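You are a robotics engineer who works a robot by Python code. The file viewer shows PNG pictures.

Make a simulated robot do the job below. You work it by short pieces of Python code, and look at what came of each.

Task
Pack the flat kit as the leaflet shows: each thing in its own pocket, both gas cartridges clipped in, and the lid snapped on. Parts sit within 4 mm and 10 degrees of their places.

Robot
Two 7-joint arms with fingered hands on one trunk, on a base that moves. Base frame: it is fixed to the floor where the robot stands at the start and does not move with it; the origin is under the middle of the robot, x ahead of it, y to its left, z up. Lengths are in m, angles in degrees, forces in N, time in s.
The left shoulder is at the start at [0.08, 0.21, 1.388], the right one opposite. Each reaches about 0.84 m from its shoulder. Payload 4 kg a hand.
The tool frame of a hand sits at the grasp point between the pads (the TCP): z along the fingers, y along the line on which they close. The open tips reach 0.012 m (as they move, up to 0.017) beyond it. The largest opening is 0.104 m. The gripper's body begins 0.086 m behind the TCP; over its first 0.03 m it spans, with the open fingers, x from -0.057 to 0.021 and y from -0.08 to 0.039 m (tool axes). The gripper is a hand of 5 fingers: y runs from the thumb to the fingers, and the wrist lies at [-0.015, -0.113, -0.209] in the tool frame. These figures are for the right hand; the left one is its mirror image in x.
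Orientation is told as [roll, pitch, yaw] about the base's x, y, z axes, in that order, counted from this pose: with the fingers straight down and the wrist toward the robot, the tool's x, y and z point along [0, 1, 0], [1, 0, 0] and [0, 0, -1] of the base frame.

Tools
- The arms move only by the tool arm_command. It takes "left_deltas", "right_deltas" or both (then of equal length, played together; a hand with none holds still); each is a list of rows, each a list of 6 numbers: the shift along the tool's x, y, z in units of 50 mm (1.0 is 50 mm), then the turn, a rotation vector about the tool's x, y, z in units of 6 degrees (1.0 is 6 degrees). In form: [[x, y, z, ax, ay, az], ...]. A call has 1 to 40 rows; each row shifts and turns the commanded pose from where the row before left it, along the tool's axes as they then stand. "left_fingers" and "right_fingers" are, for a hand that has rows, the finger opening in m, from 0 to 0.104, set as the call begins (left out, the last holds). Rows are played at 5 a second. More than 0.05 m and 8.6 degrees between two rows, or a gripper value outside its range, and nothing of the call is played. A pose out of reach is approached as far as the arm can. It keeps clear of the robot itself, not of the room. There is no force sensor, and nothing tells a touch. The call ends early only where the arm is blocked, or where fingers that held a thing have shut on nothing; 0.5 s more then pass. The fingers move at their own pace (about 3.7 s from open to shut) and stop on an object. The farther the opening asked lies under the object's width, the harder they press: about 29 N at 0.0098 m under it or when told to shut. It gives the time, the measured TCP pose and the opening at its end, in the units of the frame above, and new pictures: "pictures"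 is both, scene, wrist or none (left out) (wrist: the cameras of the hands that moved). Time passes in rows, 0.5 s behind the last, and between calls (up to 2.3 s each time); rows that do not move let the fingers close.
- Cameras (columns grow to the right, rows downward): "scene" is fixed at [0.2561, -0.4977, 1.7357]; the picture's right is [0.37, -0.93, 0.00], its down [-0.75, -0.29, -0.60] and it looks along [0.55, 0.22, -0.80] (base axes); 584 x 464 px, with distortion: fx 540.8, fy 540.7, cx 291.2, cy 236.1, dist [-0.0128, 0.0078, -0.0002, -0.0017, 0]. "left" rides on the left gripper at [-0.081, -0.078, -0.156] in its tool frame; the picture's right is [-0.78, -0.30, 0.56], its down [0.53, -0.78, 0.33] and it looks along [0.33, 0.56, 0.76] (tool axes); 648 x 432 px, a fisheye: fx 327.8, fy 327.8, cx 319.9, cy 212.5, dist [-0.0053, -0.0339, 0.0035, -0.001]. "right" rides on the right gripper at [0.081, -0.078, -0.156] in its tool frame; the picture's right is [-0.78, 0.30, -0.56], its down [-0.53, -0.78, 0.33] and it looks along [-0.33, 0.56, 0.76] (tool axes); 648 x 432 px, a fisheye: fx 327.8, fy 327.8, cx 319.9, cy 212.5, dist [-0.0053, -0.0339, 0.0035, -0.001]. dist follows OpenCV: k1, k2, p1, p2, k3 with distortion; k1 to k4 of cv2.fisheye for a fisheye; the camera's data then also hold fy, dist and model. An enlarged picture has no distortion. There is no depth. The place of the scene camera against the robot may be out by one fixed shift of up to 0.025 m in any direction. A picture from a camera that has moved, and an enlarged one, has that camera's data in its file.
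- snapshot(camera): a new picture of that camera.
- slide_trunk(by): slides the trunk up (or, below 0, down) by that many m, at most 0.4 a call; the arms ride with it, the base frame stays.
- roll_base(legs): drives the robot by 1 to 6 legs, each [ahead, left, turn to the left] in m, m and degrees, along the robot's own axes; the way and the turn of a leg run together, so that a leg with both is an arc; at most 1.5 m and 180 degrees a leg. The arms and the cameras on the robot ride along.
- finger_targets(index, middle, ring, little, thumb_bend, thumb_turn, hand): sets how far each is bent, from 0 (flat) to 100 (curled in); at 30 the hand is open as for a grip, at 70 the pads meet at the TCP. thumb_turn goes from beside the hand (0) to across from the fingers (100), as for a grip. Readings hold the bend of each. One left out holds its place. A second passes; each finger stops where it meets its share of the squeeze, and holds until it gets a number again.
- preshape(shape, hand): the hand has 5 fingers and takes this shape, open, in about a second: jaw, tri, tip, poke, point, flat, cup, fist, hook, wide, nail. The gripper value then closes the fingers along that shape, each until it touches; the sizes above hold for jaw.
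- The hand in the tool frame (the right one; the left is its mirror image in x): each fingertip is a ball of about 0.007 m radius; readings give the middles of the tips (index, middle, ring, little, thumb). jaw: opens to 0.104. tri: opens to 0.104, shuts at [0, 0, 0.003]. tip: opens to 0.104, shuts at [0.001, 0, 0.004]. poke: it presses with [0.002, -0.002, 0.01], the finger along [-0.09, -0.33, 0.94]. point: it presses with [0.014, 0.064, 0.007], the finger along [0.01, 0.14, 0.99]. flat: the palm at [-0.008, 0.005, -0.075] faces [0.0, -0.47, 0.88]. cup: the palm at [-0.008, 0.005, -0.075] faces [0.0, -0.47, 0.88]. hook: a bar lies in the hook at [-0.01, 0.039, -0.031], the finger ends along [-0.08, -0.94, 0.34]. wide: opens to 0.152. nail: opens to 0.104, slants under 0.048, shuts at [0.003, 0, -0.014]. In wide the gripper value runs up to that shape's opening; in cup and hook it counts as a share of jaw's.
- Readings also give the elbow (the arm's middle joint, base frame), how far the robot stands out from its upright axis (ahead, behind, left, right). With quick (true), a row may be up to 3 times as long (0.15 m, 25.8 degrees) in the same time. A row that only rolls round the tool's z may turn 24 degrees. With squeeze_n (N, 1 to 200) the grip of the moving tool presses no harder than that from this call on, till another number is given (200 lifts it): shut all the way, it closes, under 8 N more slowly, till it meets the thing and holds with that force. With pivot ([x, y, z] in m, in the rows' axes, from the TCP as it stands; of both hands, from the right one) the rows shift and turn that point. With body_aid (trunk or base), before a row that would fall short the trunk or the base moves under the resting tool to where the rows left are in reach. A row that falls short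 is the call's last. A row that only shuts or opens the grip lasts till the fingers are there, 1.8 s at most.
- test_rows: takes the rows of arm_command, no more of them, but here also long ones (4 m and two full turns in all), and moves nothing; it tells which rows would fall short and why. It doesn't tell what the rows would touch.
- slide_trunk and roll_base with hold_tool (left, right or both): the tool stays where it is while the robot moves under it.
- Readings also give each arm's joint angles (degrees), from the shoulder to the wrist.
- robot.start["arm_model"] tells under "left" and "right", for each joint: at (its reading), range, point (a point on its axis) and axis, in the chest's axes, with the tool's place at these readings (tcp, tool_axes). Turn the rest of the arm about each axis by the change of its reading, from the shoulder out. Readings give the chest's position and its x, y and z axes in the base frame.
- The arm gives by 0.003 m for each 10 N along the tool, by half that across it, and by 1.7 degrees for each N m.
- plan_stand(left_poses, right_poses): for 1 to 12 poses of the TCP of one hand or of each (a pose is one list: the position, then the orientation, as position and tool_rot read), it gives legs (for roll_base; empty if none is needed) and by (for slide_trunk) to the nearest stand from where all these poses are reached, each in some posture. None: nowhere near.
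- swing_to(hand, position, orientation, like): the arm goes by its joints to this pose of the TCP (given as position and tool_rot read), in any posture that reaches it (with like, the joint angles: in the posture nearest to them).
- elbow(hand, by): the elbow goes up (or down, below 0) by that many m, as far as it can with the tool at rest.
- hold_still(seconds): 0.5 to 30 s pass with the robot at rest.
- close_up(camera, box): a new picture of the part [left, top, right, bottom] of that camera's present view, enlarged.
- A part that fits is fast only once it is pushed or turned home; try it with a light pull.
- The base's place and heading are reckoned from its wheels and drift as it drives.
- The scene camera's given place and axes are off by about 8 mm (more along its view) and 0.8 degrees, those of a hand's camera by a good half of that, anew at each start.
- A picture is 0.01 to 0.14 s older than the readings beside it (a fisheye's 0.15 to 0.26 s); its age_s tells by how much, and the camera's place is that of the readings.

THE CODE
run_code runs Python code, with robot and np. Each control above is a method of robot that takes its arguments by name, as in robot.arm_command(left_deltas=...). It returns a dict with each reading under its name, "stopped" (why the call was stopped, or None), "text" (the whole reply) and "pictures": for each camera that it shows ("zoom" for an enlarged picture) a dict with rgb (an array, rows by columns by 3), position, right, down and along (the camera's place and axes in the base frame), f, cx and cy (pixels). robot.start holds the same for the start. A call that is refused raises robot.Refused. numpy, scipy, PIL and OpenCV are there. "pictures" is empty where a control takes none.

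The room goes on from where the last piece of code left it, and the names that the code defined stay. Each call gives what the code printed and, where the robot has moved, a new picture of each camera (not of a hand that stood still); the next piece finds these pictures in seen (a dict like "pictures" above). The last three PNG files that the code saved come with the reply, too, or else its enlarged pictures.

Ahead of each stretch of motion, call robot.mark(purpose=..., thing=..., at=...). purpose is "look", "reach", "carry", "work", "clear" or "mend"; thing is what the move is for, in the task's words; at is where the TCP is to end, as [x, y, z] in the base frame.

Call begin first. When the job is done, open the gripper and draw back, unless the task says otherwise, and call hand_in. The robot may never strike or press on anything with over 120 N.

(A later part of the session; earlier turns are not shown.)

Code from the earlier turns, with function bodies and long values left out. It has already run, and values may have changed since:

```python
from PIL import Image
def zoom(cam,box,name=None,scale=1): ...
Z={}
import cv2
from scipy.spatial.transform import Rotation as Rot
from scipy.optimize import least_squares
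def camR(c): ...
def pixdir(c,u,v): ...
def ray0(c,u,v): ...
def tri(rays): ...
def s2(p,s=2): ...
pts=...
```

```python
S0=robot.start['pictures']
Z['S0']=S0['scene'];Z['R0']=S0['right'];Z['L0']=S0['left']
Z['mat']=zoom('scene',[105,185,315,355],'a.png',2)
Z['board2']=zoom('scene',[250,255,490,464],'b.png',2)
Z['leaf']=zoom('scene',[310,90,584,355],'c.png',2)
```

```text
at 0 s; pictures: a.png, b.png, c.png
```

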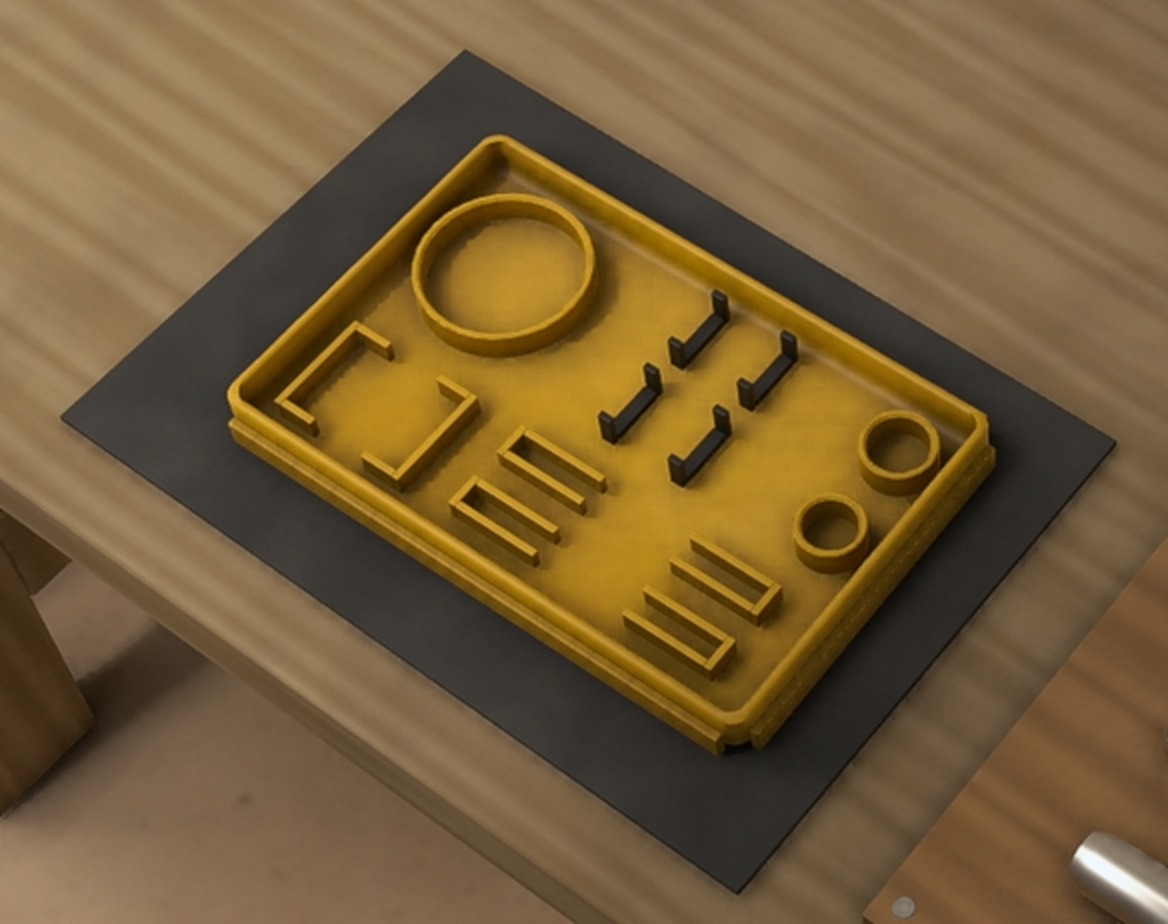

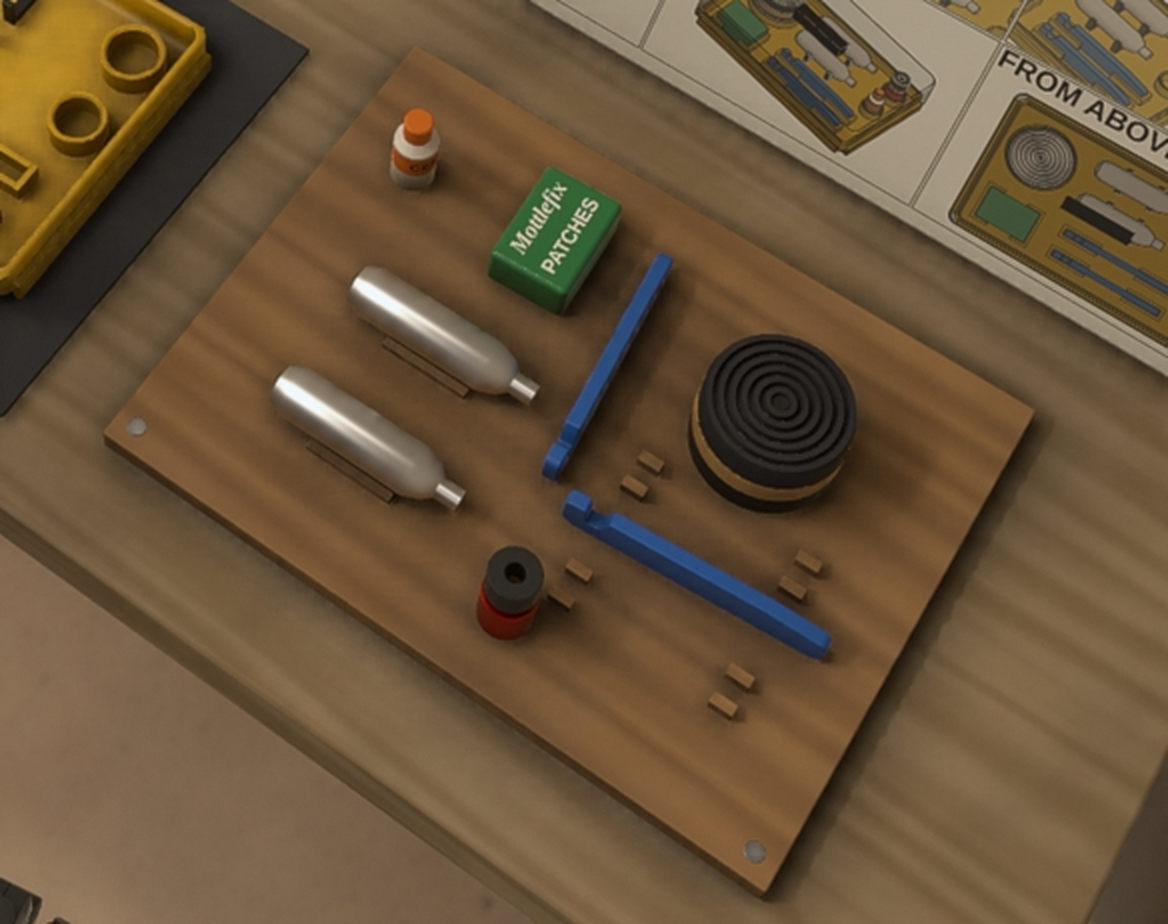

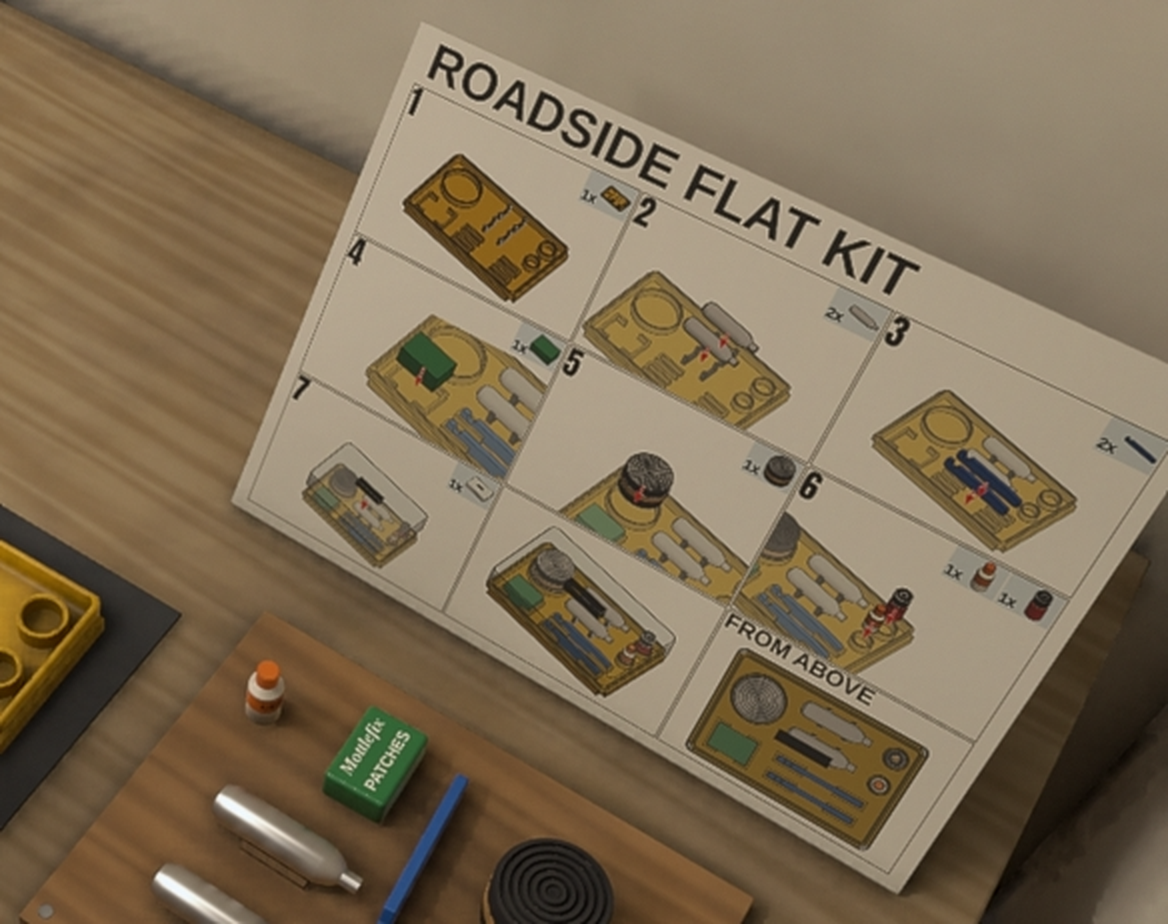

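```python
VI={}  # view -> (cam, epoch)
for k in Z: VI[k]=('left' if k[0]=='L' else 'right' if k[0]=='R' else 'scene',0)
OBS=[]
def add(view,d,s=2):
    for n,p in d.items():
        OBS[:]=[o for o in OBS if not(o[0]==view and o[1]==n)]
        OBS.append((view,n,pixdir(Z[view],*s2(p,s))))
add('mat',{'mFL':(464,50),'mNL':(61,416),'mNR':(738,891),'mFR':(1116,441)})
add('Ltray',{'mNL':(75,1226),'mNR':(1256,880),'mFR':(857,290),'bFL':(975,143),'lfBL':(682,158),'cap':(1256,68),
   'pFL':(181,918),'pFR':(350,852),'l2FR':(834,660),'rI':(728,478),'rC':(789,578),'rT':(225,768),'l1FR':(879,732),'l2FL':(416,826),'l1FL':(443,895)})
add('Rtray',{'mFL':(562,213),'mFR':(1268,1009),'mNR':(852,1295),'pFL':(406,425),'pFR':(572,599),'l2FR':(936,988),'rI':(1076,897),'rC':(1000,947),'rT':(613,470),'l1FR':(881,1023),'l2FL':(632,666),'l1FL':(566,692)})
add('tray',{'pFL':(250,312),'pFR':(411,412),'l2FR':(807,660),'rI':(960,473),'rC':(870,581),'rT':(443,241),'l1FR':(747,732),'l2FL':(469,450),'l1FL':(407,516)})
add('board2',{'bFL':(416,46),'bNL':(104,433),'bFR':(1034,409),'bNR':(765,891),'screwL':(136,427),'screwR':(755,852),'cap':(418,121),'tubeTop':(780,401),'infTop':(514,572)})
add('Rboard',{'bFL':(622,219),'bNL':(65,650),'screwL':(129,661),'cap':(706,309),'mFR':(437,150),'lfA':(937,372),'lfB':(1189,133)})
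add('Lboard',{'bFL':(456,1009),'bFR':(1178,642),'screwL':(671,1245),'tubeTop':(1123,753),'infTop':(1214,979),'lfTL':(196,531),'lfA':(553,881),'lfC':(844,727),'lfD':(876,301)})
add('leaf',{'lfBL':(232,500),'lfTL':(422,22),'lfA':(444,610),'lfB':(503,484),'lfC':(659,735),'lfD':(808,465)})
add('R0',{'lfTL':(382,-1)},1); OBS[:]=[o for o in OBS if o[0]!='R0']
LEVEL=[['mFL','mNL','mNR','mFR'],['bFL','bNL','bFR','bNR','screwL','screwR'],['l2FR','l1FR','l2FL','l1FL'],['pFL','pFR']]
CAL={'scene':np.zeros(6),'left':np.zeros(6),'right':np.zeros(6)}
EP={0:np.zeros(3)}; EPREF=0; EPNOW=0
PT={}
def pose_of(c,cam,ep,cal=None,eps=None):
    cal=cal or CAL; eps=eps or EP
    R=camR(c);p=np.array(c['position'],float);d=cal[cam]
    p=p+R@d[:3];R=R@Rot.from_rotvec(d[3:]).as_matrix()
    if cam!='scene':
        e=eps[ep];Rz=Rot.from_rotvec([0,0,e[2]]).as_matrix()
        p=Rz@p+np.array([e[0],e[1],0]);R=Rz@R
    return p,R
def vpose(view): return pose_of(Z[view],*VI[view])
def ray(view,u,v,s=2):
    p,R=vpose(view);return p,R@pixdir(Z[view],*s2((u,v),s))
def onz(view,u,v,z,s=2):
    o,d=ray(view,u,v,s);return o+d*(z-o[2])/d[2]
def proj(view,P,s=2):
    p,R=vpose(view);c=Z[view];q=(np.atleast_2d(P)-p)@R
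    if c.get('model')=='fisheye':
        K=np.array([[c['f'],0,c['cx']],[0,c['fy'],c['cy']],[0,0,1.]])
        uv=cv2.fisheye.projectPoints(q[None],np.zeros(3),np.zeros(3),K,np.array(c['dist'],float))[0][0]
    elif c.get('model')=='radial':
        K=np.array([[c['f'],0,c['cx']],[0,c['fy'],c['cy']],[0,0,1.]])
        uv=cv2.projectPoints(q,np.zeros(3),np.zeros(3),K,np.array(c['dist'],float))[0][:,0]
    else: uv=q[:,:2]/q[:,2:]*c['f']+[c['cx'],c['cy']]
    return (uv+.5)*s-.5
EXTRA=[]
def BA(verbose=True):
    names=sorted({o[1] for o in OBS})
    for n in names:
        if n not in PT:
            rs=[]
            for o in OBS:
                if o[1]==n:
                    p,R=vpose(o[0]);rs.append((p,R@o[2]))
            PT[n]=tri(rs)[0] if len(rs)>1 and np.ptp([r[0] for r in rs],axis=0).max()>.02 else rs[0][0]+rs[0][1]*(0.84-rs[0][0][2])/rs[0][1][2]
    es=[e for e in EP if e!=EPREF]
    x0=np.concatenate([CAL['scene'],CAL['left'],CAL['right']]+[EP[e] for e in es]+[PT[n] for n in names])
    views=sorted({o[0] for o in OBS})
    vi=np.array([views.index(o[0]) for o in OBS]);ni=np.array([names.index(o[1]) for o in OBS]);D=np.array([o[2] for o in OBS])
    sg=np.array([{'scene':.0004,'right':.0008,'left':.0012}[VI[o[0]][0]] for o in OBS])
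    def unp(x):
        cal={'scene':x[:6],'left':x[6:12],'right':x[12:18]}
        eps={EPREF:np.zeros(3)};eps.update({e:x[18+3*i:21+3*i] for i,e in enumerate(es)})
        return cal,eps,x[18+3*len(es):].reshape(-1,3)
    def f(x,det=False):
        cal,eps,P=unp(x)
        ps=[pose_of(Z[v],*VI[v],cal,eps) for v in views]
        pp=np.array([a[0] for a in ps])[vi];RR=np.array([a[1] for a in ps])[vi]
        q=np.einsum('ni,nij->nj',P[ni]-pp,RR);dist=np.linalg.norm(q,axis=1);q/=dist[:,None]
        e=(q-D)
        if det: return np.linalg.norm(e,axis=1)*dist
        r=[(e/sg[:,None]).ravel()]
        r.append(cal['scene']/np.array([.014,.014,.018,.01,.01,.01]))
        for c in('left','right'): r.append(cal[c]/np.array([.003,.003,.004,.006,.006,.006]))
        for e_ in es: r.append(eps[e_]/np.array([.02,.02,.03]))
        for L in LEVEL:
            zz=np.array([P[names.index(n),2] for n in L if n in names]);r.append((zz-zz.mean())/.0004)
        r.append((P[:,2]-.85)/1.)
        for fn in EXTRA: r.append(fn(cal,eps,dict(zip(names,P))))
        return np.concatenate(r)
    s=least_squares(f,x0,loss='soft_l1',f_scale=2,x_scale=.01)
    cal,eps,P=unp(s.x);CAL.update(cal);EP.update(eps);PT.update(dict(zip(names,P)))
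    e=f(s.x,True)
    cov=np.linalg.pinv(s.jac.T@s.jac);sd=np.sqrt(np.diag(cov))
    if verbose:
        print('cost',s.cost,'rms mm',1000*np.sqrt((e**2).mean()))
        for i,c in enumerate(CAL): print(c,CAL[c][:3]*1000,np.degrees(CAL[c][3:]),'sd',sd[6*i:6*i+3]*1000,np.degrees(sd[6*i+3:6*i+6]))
        print(EP, 'pt sd',sd[-3:]*1000)
        for i in np.argsort(-e)[:6]: print(OBS[i][:2],round(e[i]*1000,2))
BA()
for n in PT: print(n,PT[n])
```

```text
cost 19.16470302958137 rms mm 0.41219134950907077
scene [11.4036 -6.9879 14.5121] [-0.3626  0.3533 -0.7154] sd [5.0125 5.1824 7.1921] [0.271  0.2586 0.2396]
left [-0.236   2.8494  1.739 ] [-0.0198 -0.2497  0.5769] sd [2.7482 2.7545 3.3657] [0.2342 0.2421 0.2609]
right [ 2.5484 -0.2707 -0.4066] [ 0.1128  0.5844 -0.0293] sd [2.6917 2.8729 2.8733] [0.2097 0.2135 0.2158]
{0: array([0., 0., 0.])} pt sd [6.6084 6.0828 7.1783]
('Lboard', 'bFL') 1.71
('Ltray', 'rT') 1.13
('Rtray', 'rT') 0.97
('Ltray', 'bFL') 0.88
('Lboard', 'lfC') 0.8
('Lboard', 'tubeTop') 0.6
bFL [ 0.8532 -0.3706  0.8273]
bFR [ 0.782  -0.6637  0.8274]
bNL [ 0.6289 -0.3154  0.8274]
bNR [ 0.5566 -0.6084  0.8274]
cap [ 0.7902 -0.3904  0.8707]
infTop [ 0.619  -0.4881  0.8696]
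l1FL [ 0.73   -0.1192  0.8305]
l1FR [ 0.7037 -0.2345  0.8305]
l2FL [ 0.7557 -0.1249  0.8305]
l2FR [ 0.7296 -0.24    0.8305]
lfA [ 0.8929 -0.4652  0.8273]
lfB [ 0.9325 -0.4755  0.9042]
lfBL [ 0.9248 -0.3246  0.8212]
lfC [ 0.8586 -0.5975  0.8272]
lfD [ 0.941  -0.6178  0.9817]
lfTL [ 1.0685 -0.3624  1.0845]
mFL [ 0.9157 -0.0125  0.8176]
mFR [ 0.8396 -0.3245  0.8175]
mNL [0.7015 0.0404 0.8175]
mNR [ 0.6249 -0.2713  0.8175]
pFL [ 0.7731 -0.0462  0.8319]
pFR [ 0.7601 -0.104   0.8318]
rC [ 0.7568 -0.2467  0.8347]
rI [ 0.7975 -0.2554  0.8353]
rT [ 0.8145 -0.0858  0.8337]
screwL [ 0.6363 -0.3266  0.8275]
screwR [ 0.5686 -0.6016  0.8274]
tubeTop [ 0.7242 -0.5633  0.8695]
at 0 s; pictures: none, as the robot has not moved
```

```python
from PIL import ImageDraw
def ortho(view,c,half,z,res,yaw=0,grid=None,name=None):
    # image up = local +x, image left = local +y
    nx=int(2*half[0]/res);ny=int(2*half[1]/res)
    a=half[0]-(np.arange(nx)+.5)*res;b=half[1]-(np.arange(ny)+.5)*res
    A,B=np.meshgrid(a,b,indexing='ij');t=np.radians(yaw)
    P=np.stack([c[0]+A*np.cos(t)-B*np.sin(t),c[1]+A*np.sin(t)+B*np.cos(t),np.full_like(A,z)],-1).reshape(-1,3)
    uv=proj(view,P,1).reshape(nx,ny,2).astype(np.float32)
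    im=cv2.remap(Z[view]['rgb'],uv[...,0],uv[...,1],cv2.INTER_CUBIC)
    im=Image.fromarray(im)
    if grid:
        d=ImageDraw.Draw(im,'RGBA');ox,oy=(c[0],c[1]) if yaw==0 else (0,0)
        for g in np.arange(np.ceil((ox-half[0])/grid),(ox+half[0])/grid):
            y=(half[0]-(g*grid-ox))/res;d.line([0,y,ny,y],fill=(0,255,255,70));d.text((2,y),'%.3f'%(g*grid),fill=(255,255,255,255))
        for g in np.arange(np.ceil((oy-half[1])/grid),(oy+half[1])/grid):
            x=(half[1]-(g*grid-oy))/res;d.line([x,0,x,nx],fill=(0,255,255,70));d.text((x+2,2),'%.3f'%(g*grid),fill=(255,255,255,255))
    if name: im.save(name)
    return im
ortho('S0',(0.85,-0.15),(.5,.7),.816,.001,grid=.1,name='a.png')
ortho('tray',(0.772,-0.15),(.095,.135),.831,.0002,yaw=-12.8,grid=.02,name='b.png')
ortho('board',(0.70,-0.49),(.14,.17),.8274,.00025,grid=.02,name='c.png')
```

```text
at 0 s; pictures: a.png, b.png, c.png
```

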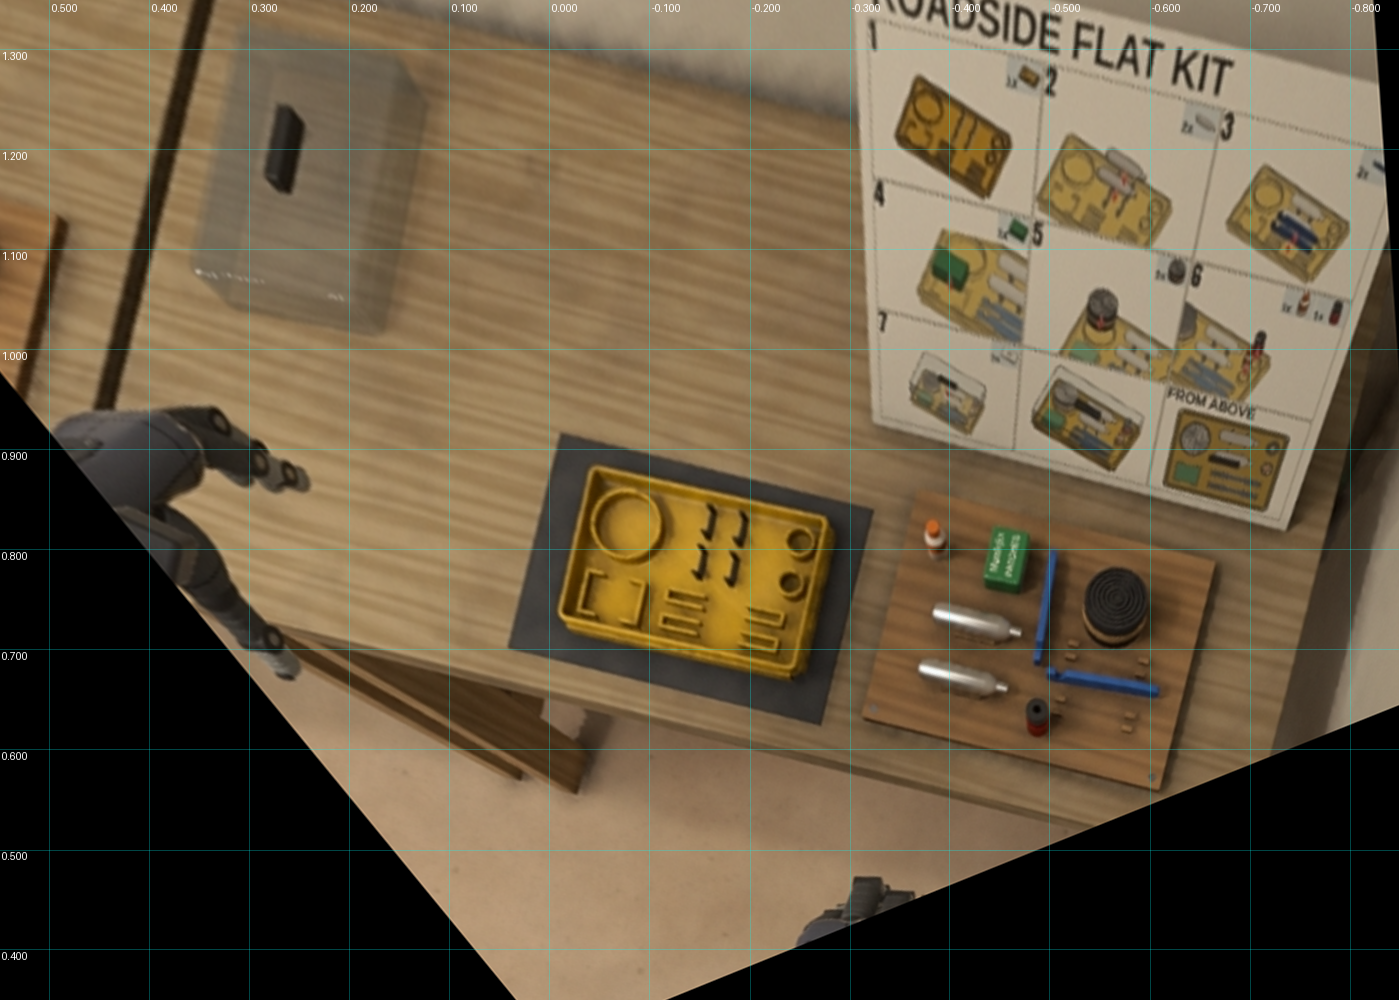

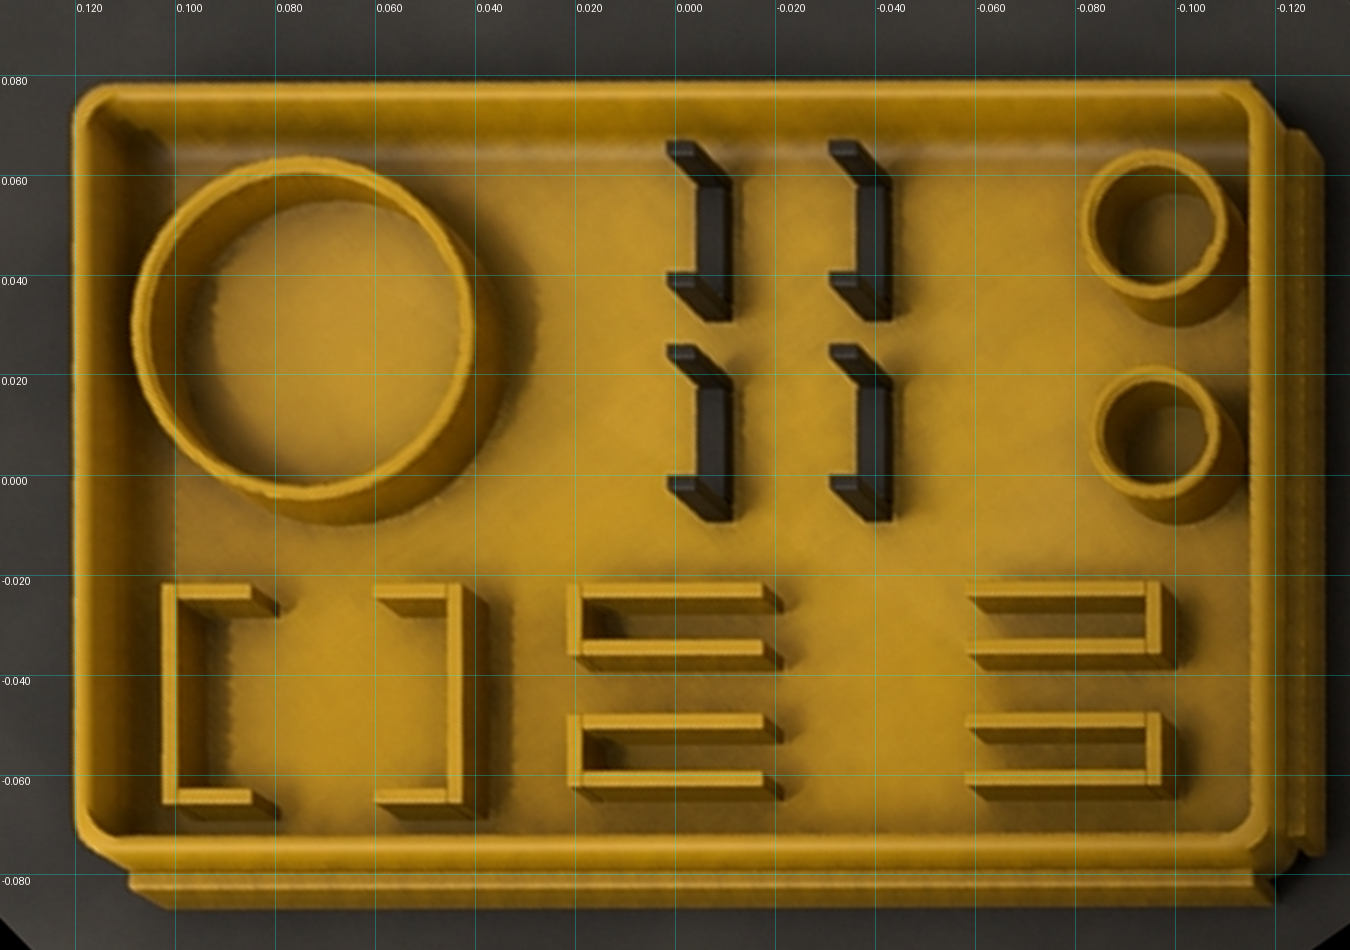

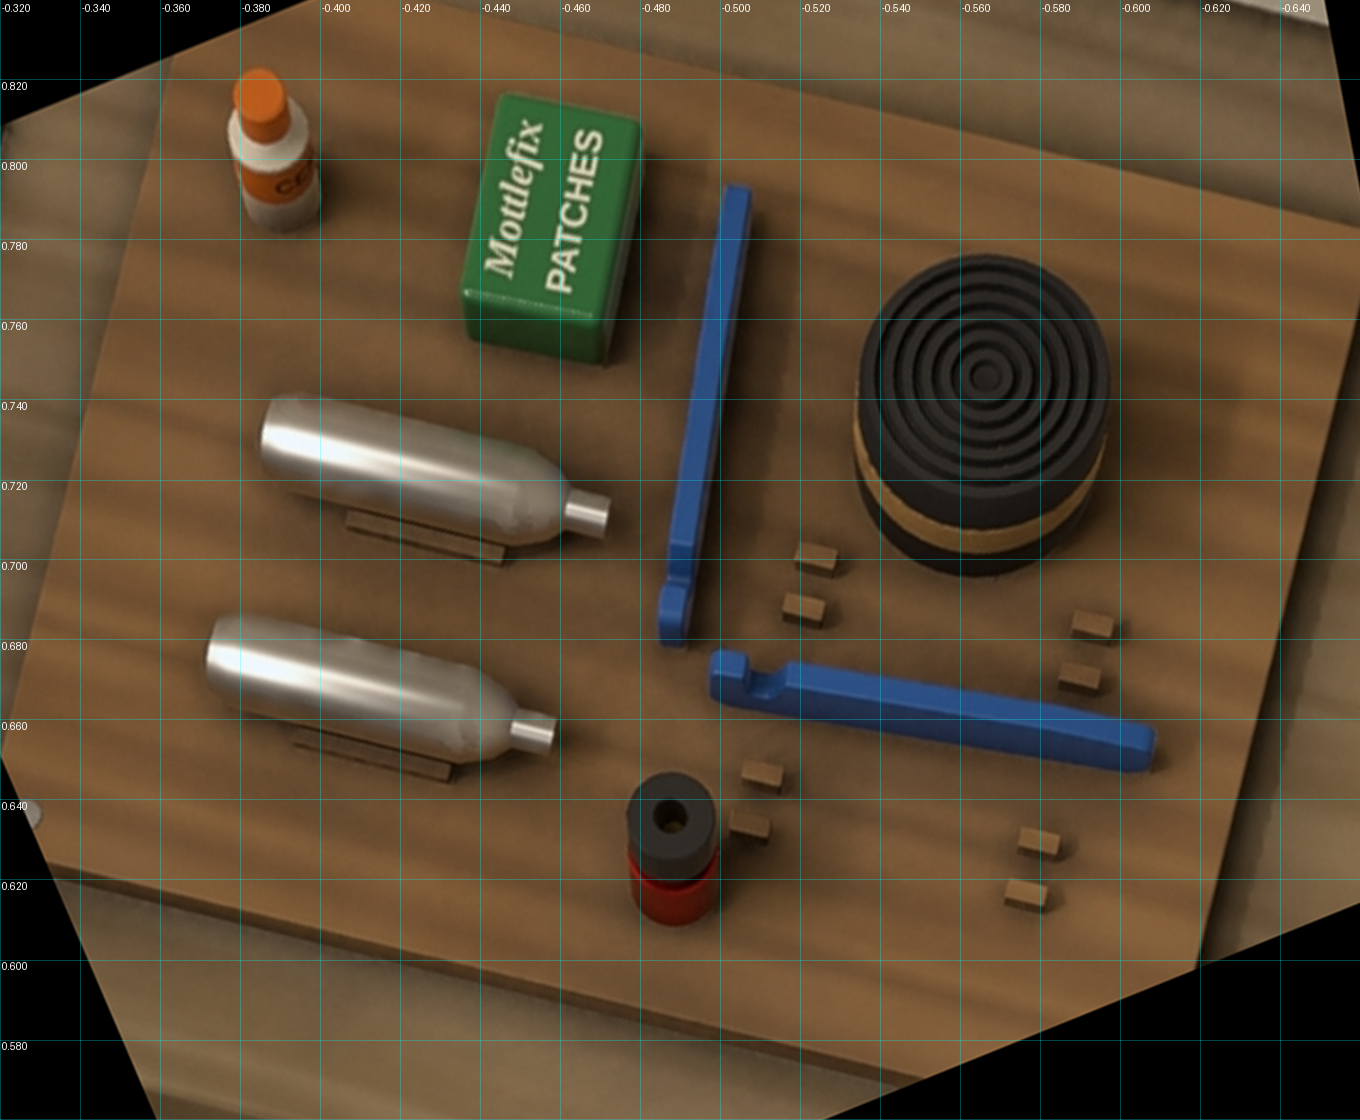

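```python
R0=np.array([[0,1,0],[1,0,0],[0,0,-1.]]).T
def RM(rpy): return Rot.from_euler('xyz',rpy,degrees=True).as_matrix()@R0
def RPY(R): return Rot.from_matrix(R@R0.T).as_euler('xyz',degrees=True)
AM=robot.start['arm_model']
def fk(h,q,allp=False):
    m=AM[h];R=np.eye(3);t=np.zeros(3);ps=[]
    for i in range(7):
        p=np.array(m['point'][i]);ps.append(R@p+t)
        Ri=cv2.Rodrigues(np.array(m['axis'][i])*np.radians(q[i]-m['at'][i]))[0]
        t=R@(p-Ri@p)+t;R=R@Ri
    out=(R@np.array(m['tcp'])+t,R@np.array(m['tool_axes']).T)
    return out+(ps,) if allp else out
def ik(h,P,rpy,stand,q0=None):
    Rz=Rot.from_euler('z',stand[2],degrees=True).as_matrix()
    p=Rz.T@(np.array(P)-[stand[0],stand[1],stand[3]]);R=Rz.T@RM(rpy)
    rg=np.array(AM[h]['range']);mid=rg.mean(1);hw=(rg[:,1]-rg[:,0])/2
    def f(q):
        a,b=fk(h,q)
        return np.r_[(a-p)*1000,cv2.Rodrigues(b@R.T)[0].ravel()*200,((q-mid)/hw)**3*.7]
    q0=np.clip(AM[h]['at'] if q0 is None else q0,rg[:,0]+1,rg[:,1]-1)
    s=least_squares(f,q0,bounds=(rg[:,0],rg[:,1]),max_nfev=60)
    el=Rz@fk(h,s.x,True)[2][3]+[stand[0],stand[1],stand[3]]
    return s.x.round(0),round(np.linalg.norm(s.fun[:6]),1),el.round(2)
poses={'c1':([.717,-.422,.842],-13.8),'levA':([.73,-.496,.843],82),'box':([.777,-.457,.843],80),'levB':([.657,-.553,.843],-8),'tube':([.724,-.563,.86],-13),'inf':([.619,-.488,.86],-13),'infUp':([.619,-.488,.96],-13),'Ttube':([.815,-.086,.85],-13),'Tbox':([.745,-.07,.84],-13),'Tinf':([.797,-.255,.85],-13)}
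print(robot.plan_stand(right_poses=[p+[0,0,y] for p,y in poses.values()])['text'])
for st in [(0.2,-0.1,-14,1.388),(0.22,-0.1,-14,1.3),(0.25,-0.08,-14,1.388)]:
    print(st)
    for k,(p,y) in poses.items(): print(k,*ik('right',p,[0,0,y],st))
```

```text
legs: [[0.45, -0.15, 0.0]]
by: 0.0
(0.2, -0.1, -14, 1.388)
c1 [  8.  22. -14.  55.   2. -39.   6.] 0.0 [ 0.31 -0.36  1.1 ]
levA [  16.   58.  -41.    2.   76.  -67. -126.] 48.5 [ 0.43 -0.46  1.22]
box [  10.   58.  -42.    2.   80.  -61. -121.] 61.1 [ 0.44 -0.44  1.22]
levB [ 24.  23.  -3.  54.  24. -45. -39.] 0.0 [ 0.3  -0.38  1.1 ]
tube [ 20.  35.  -7.  39.  20. -39. -25.] 0.0 [ 0.35 -0.41  1.13]
inf [ 16.   8.  -1.  75.  13. -47. -22.] 0.0 [ 0.24 -0.33  1.09]
infUp [ 23.  10.  -9.  92.  11. -66. -16.] 0.0 [ 0.25 -0.34  1.09]
Ttube [-40.  57. -59.   2.  15. -32.  73.] 25.2 [ 0.45 -0.23  1.22]
Tbox [-41.  50. -43.  14.  -5. -44.  78.] 0.0 [ 0.43 -0.23  1.18]
Tinf [-14.  42. -33.  30.  -5. -38.  48.] 0.0 [ 0.41 -0.33  1.15]
(0.22, -0.1, -14, 1.3)
c1 [ 12.  18. -16.  77.   2. -57.   4.] 0.0 [ 0.31 -0.36  1.01]
levA [  17.   65.  -30.    2.   64.  -82. -121.] 11.4 [ 0.47 -0.47  1.16]
box [  12.   66.  -31.    2.   67.  -76. -116.] 23.2 [ 0.48 -0.45  1.16]
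levB [ 26.  19.  -3.  75.  20. -62. -33.] 0.0 [ 0.3  -0.37  1.01]
tube [ 22.  30.  -7.  63.  15. -58. -20.] 0.0 [ 0.35 -0.4   1.03]
inf [ 23.   6.  -6.  94.  12. -64. -19.] 0.0 [ 0.25 -0.33  1.  ]
infUp [ 24.  14.  -9. 106.  12. -84. -14.] 0.0 [ 0.28 -0.36  1.  ]
Ttube [-35.  52. -29.  28.  -9. -56.  61.] 0.0 [ 0.46 -0.25  1.1 ]
Tbox [-32.  41. -36.  49. -11. -66.  67.] 0.0 [ 0.42 -0.28  1.06]
Tinf [ -7.  35. -32.  58.  -5. -58.  39.] 0.0 [ 0.4  -0.35  1.05]
(0.25, -0.08, -14, 1.388)
c1 [ 11.  13.  -9.  65.   5. -41.  -4.] 0.0 [ 0.32 -0.32  1.09]
levA [  21.   57.  -39.    2.   72.  -72. -129.] 30.0 [ 0.47 -0.45  1.21]
box [  15.   57.  -39.    2.   75.  -67. -123.] 39.7 [ 0.48 -0.43  1.21]
levB [ 27.  17.   4.  61.  26. -50. -49.] 0.0 [ 0.33 -0.35  1.1 ]
tube [ 24.  28.  -2.  50.  21. -45. -33.] 0.0 [ 0.37 -0.38  1.11]
inf [ 18.   2.   5.  81.  19. -50. -33.] 0.0 [ 0.27 -0.29  1.09]
infUp [ 27.   4.  -4.  98.  16. -68. -25.] 0.0 [ 0.27 -0.3   1.09]
Ttube [-36.  47. -32.  20. -13. -44.  70.] 0.0 [ 0.47 -0.23  1.17]
Tbox [-54.  32.  13.  41. -41. -49.  61.] 0.0 [ 0.38 -0.21  1.12]
Tinf [ -6.  29. -31.  50. -10. -44.  42.] 0.0 [ 0.4  -0.33  1.12]
at 0 s; pictures: scene
```

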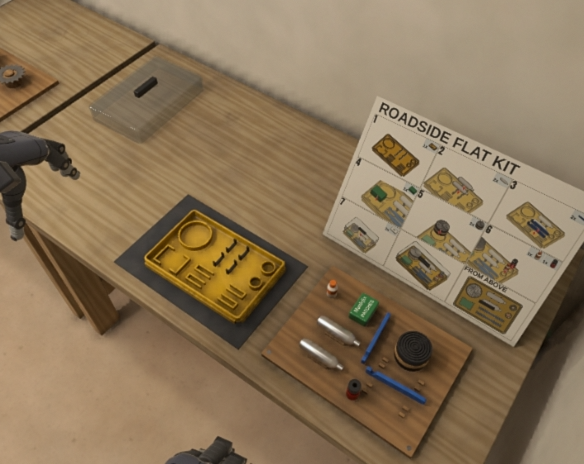

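```python
T14=Rot.from_euler('z',-13.8,degrees=True).as_matrix()
for n,v,p,z in [('wall','R0',(178,430),0),('wall','R0',(255,318),0),('legR','R0',(236,307),0),('legL','R0',(68,122),0),('legL','R0',(82,118),0),('legL','S0',(101,334),0),('legL','S0',(118,318),0),('base','R0',(95,355),.2),('base','R0',(75,295),.2),('base','R0',(25,257),.2),('base','R0',(75,410),.2),('edge','S0',(30,222),.816),('edge','S0',(370,460),.816),('edgeR','S0',(500,430),.816)]:
    P=onz(v,*p,z,1);print(n,P,T14.T@P)
for st in [(0.26,-0.17,-14,1.33),(0.27,-0.17,-14,1.388),(0.25,-0.15,-14,1.3)]:
    print(st,T14.T@np.array([st[0],st[1],0]))
    for k,(p,y) in poses.items(): print(k,*ik('right',p,[0,0,y],st))
```

```text
wall [-0.0239 -0.6391 -0.    ] [ 0.1292 -0.6264 -0.    ]
wall [ 0.5472 -0.7631  0.    ] [ 0.7135 -0.6106  0.    ]
legR [ 0.5516 -0.6686  0.    ] [ 0.6952 -0.5177  0.    ]
legL [ 0.8172  0.3965 -0.    ] [ 0.6991  0.58   -0.    ]
legL [0.8744 0.3537 0.    ] [0.7648 0.552  0.    ]
legL [0.8105 0.4022 0.    ] [0.6912 0.5839 0.    ]
legL [ 0.8862  0.3816 -0.    ] [ 0.7696  0.5819 -0.    ]
base [ 0.1241 -0.2525  0.2   ] [ 0.1808 -0.2156  0.2   ]
base [ 0.256  -0.1128  0.2   ] [ 0.2755 -0.0485  0.2   ]
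base [0.249  0.1078 0.2   ] [0.2162 0.1641 0.2   ]
base [-0.0914 -0.2526  0.2   ] [-0.0285 -0.2671  0.2   ]
edge [0.7209 0.2592 0.816 ] [0.6383 0.4237 0.816 ]
edge [ 0.5306 -0.5492  0.816 ] [ 0.6463 -0.4068  0.816 ]
edgeR [ 0.6574 -0.7374  0.816 ] [ 0.8143 -0.5593  0.816 ]
(0.26, -0.17, -14, 1.33) [ 0.293  -0.1031  0.    ]
c1 [  7.   8. -20.  83.  -7. -54.  16.] 0.0 [ 0.3  -0.41  1.03]
levA [  17.   46.  -17.   30.   48.  -87. -110.] 0.0 [ 0.45 -0.5   1.11]
box [  12.   56.  -39.   15.   72.  -76. -108.] 0.0 [ 0.5  -0.51  1.15]
levB [ 18.   5.   0.  86.  17. -57. -29.] 0.0 [ 0.29 -0.39  1.03]
tube [ 20.  16. -11.  76.  11. -56. -13.] 0.0 [ 0.34 -0.43  1.04]
inf [ 13.  -8.  -5. 101.   6. -56. -11.] 0.0 [ 0.23 -0.36  1.04]
infUp [  7.  -2.  -0. 115.   5. -77.  -8.] 0.0 [ 0.26 -0.38  1.03]
Ttube [-47.  56. -32.  15. -10. -52.  73.] 0.0 [ 0.49 -0.27  1.15]
Tbox [-45.  44. -36.  37. -12. -64.  79.] 0.0 [ 0.46 -0.3   1.1 ]
Tinf [-14.  31. -36.  58. -11. -60.  53.] 0.0 [ 0.43 -0.4   1.07]
(0.27, -0.17, -14, 1.388) [ 0.3028 -0.1007  0.    ]
c1 [  7.   6. -20.  73.  -9. -43.  18.] 0.0 [ 0.3  -0.4   1.09]
levA [  17.   50.  -37.   13.   70.  -75. -119.] 0.0 [ 0.48 -0.52  1.18]
box [   7.   55.  -14.    2.   52.  -68. -118.] 8.2 [ 0.51 -0.48  1.2 ]
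levB [ 17.   3.   2.  76.  20. -47. -35.] 0.0 [ 0.29 -0.39  1.09]
tube [ 20.  14. -10.  67.  13. -46. -17.] 0.0 [ 0.34 -0.43  1.09]
inf [ 16. -10.  -6.  91.   8. -45. -15.] 0.0 [ 0.23 -0.36  1.1 ]
infUp [  5.  -9.   3. 109.   6. -64.  -9.] 0.0 [ 0.23 -0.37  1.09]
Ttube [-51.  56. -43.   2.  -3. -40.  82.] 9.7 [ 0.5  -0.26  1.21]
Tbox [-48.  48. -56.  22.   1. -54.  91.] 0.0 [ 0.48 -0.29  1.18]
Tinf [-15.  31. -39.  49. -13. -51.  60.] 0.0 [ 0.43 -0.4   1.12]
(0.25, -0.15, -14, 1.3) [ 0.2786 -0.086   0.    ]
c1 [  7.  11. -17.  85.  -4. -59.  11.] 0.0 [ 0.31 -0.39  1.  ]
levA [  18.   50.  -17.   29.   49.  -90. -110.] 0.0 [ 0.46 -0.49  1.09]
box [  13.   60.  -41.   13.   74.  -79. -108.] 0.0 [ 0.49 -0.5   1.14]
levB [ 25.   9.  -5.  87.  18. -63. -29.] 0.0 [ 0.29 -0.39  1.  ]
tube [ 21.  21.  -9.  77.  12. -61. -15.] 0.0 [ 0.34 -0.42  1.01]
inf [ 11.  -4.  -0. 103.   8. -63. -13.] 0.0 [ 0.24 -0.35  1.  ]
infUp [ 18.   5.  -7. 116.   7. -84.  -9.] 0.0 [ 0.28 -0.38  1.  ]
Ttube [-43.  52. -23.  28. -15. -59.  66.] 0.0 [ 0.48 -0.27  1.1 ]
Tbox [-43.  41. -29.  46. -16. -69.  71.] 0.0 [ 0.44 -0.29  1.06]
Tinf [-12.  32. -34.  63.  -9. -63.  47.] 0.0 [ 0.42 -0.39  1.04]
at 0 s; pictures: none, as the robot has not moved
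```

```python
robot.mark(purpose='reach',thing='gas cartridge',at=[0.517,-0.584,1.05])
r=robot.roll_base(legs=[[0.313,-0.102,-14]]);print(r['text'])
r=robot.slide_trunk(by=-0.07);print(r['text'])
ST=r
```

```text
time_s: 2.6
left_position: [0.8588, -0.2932, 1.1507]
left_tool_rot: [0.0, 0.0, -14.2]
left_width: 0.1036
left_shape: jaw
left_bend: [30.0, 30.0, 30.0, 30.0, 30.0, 97.0]
left_fingertips: [[-0.0055, 0.0583, 0.0032], [0.0108, 0.0592, 0.0042], [0.028, 0.0598, 0.0], [0.0433, 0.0568, -0.0184], [0.0007, -0.0593, 0.0021]]
left_joint angles: [-23.3, 48.0, -7.3, 77.1, -12.1, -92.0, 25.8]
left_elbow: [0.5892, -0.0796, 1.1726]
right_position: [0.5088, -0.5789, 1.1217]
right_tool_rot: [0.1, 0.0, -14.2]
right_width: 0.1037
right_shape: jaw
right_bend: [30.0, 30.0, 30.0, 30.0, 30.0, 97.0]
right_fingertips: [[0.0058, 0.0581, 0.0043], [-0.0104, 0.0587, 0.0039], [-0.0273, 0.059, 0.0], [-0.0432, 0.0576, -0.0191], [-0.001, -0.0581, 0.002]]
right_joint angles: [41.6, 11.6, 14.7, 128.4, 30.2, -114.1, -37.7]
right_elbow: [0.3459, -0.3925, 1.0924]
trunk travel left (down, up): [-0.763, 0.077]
robot x, y, heading: [0.2937, -0.139, -14.3]
stands out: [0.662, 0.27, 0.295, 0.439]
chest position: [0.2929, -0.1391, 1.3878]
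chest axes: [[0.9694, -0.2455, -0.0001], [0.2455, 0.9694, 0.0001], [0.0001, -0.0002, 1.0]]
time_s: 4.0
left_position: [0.8612, -0.2957, 1.0788]
left_tool_rot: [0.0, 0.1, -14.2]
left_width: 0.1036
left_shape: jaw
left_bend: [30.0, 30.0, 30.0, 30.0, 30.0, 97.0]
left_fingertips: [[-0.0055, 0.0583, 0.0032], [0.0108, 0.0592, 0.0042], [0.028, 0.0598, 0.0], [0.0433, 0.0568, -0.0184], [0.0007, -0.0593, 0.0021]]
left_joint angles: [-23.3, 48.1, -7.3, 77.0, -12.0, -92.0, 25.8]
left_elbow: [0.5935, -0.081, 1.1039]
right_position: [0.5116, -0.5817, 1.0499]
right_tool_rot: [0.1, 0.0, -14.2]
right_width: 0.1037
right_shape: jaw
right_bend: [30.0, 30.0, 30.0, 30.0, 30.0, 97.0]
right_fingertips: [[0.0058, 0.0581, 0.0043], [-0.0104, 0.0587, 0.0039], [-0.0273, 0.059, 0.0], [-0.0432, 0.0576, -0.0191], [-0.001, -0.0581, 0.002]]
right_joint angles: [41.8, 11.8, 14.5, 128.3, 30.2, -114.2, -37.7]
right_elbow: [0.3498, -0.3967, 1.0195]
trunk travel left (down, up): [-0.693, 0.147]
robot x, y, heading: [0.2939, -0.1391, -14.3]
stands out: [0.665, 0.27, 0.293, 0.441]
chest position: [0.2968, -0.1396, 1.3177]
chest axes: [[0.9694, -0.2455, -0.0023], [0.2455, 0.9694, 0.0011], [0.0019, -0.0016, 1.0]]
at 4 s; pictures: scene, right, left
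```

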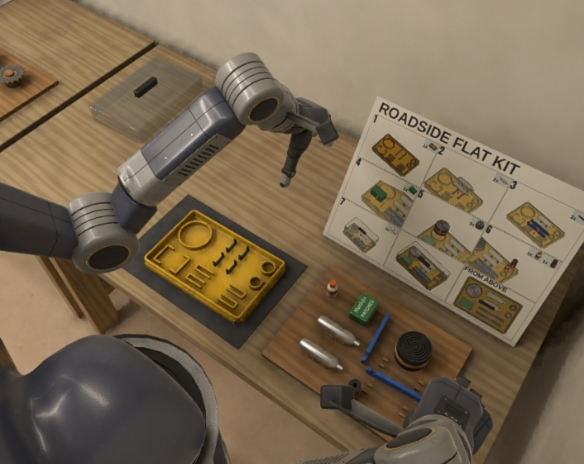

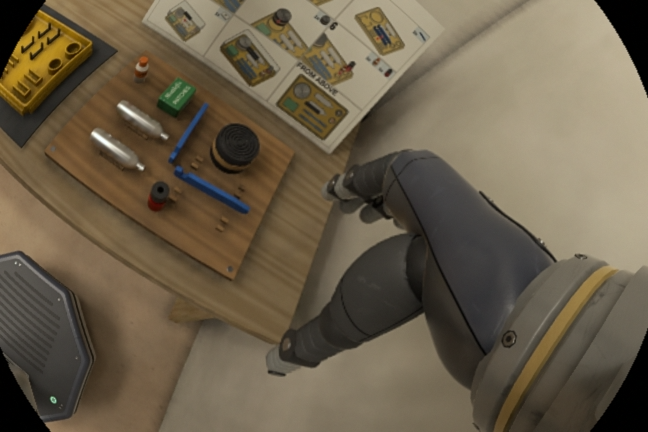

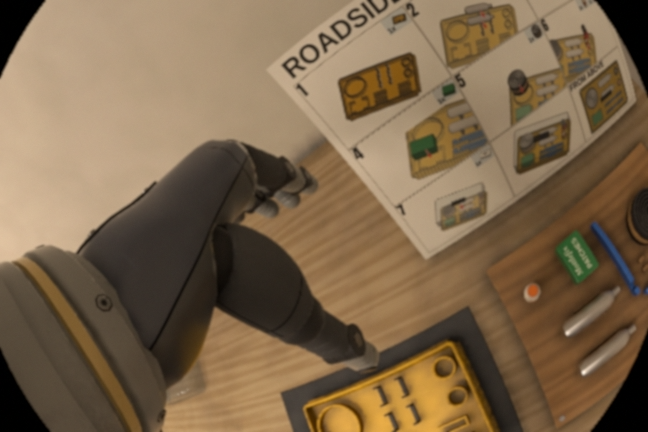

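```python
EP[1]=np.zeros(3);EPREF=1;EPNOW=1
def zv(key,cam,box,name=None,scale=2):
    Z[key]=zoom(cam,box,name,scale);VI[key]=(cam,EPNOW);Z[key]['st']={k:v for k,v in ST.items() if k!='pictures'};return Z[key]
zv('R1board','right',[75,45,300,280],'a.png')
zv('R1leaf','right',[265,60,361,156],'b.png')
zv('L1','left',[400,250,600,432],'c.png')
```

```text
at 4 s; pictures: a.png, b.png, c.png
```

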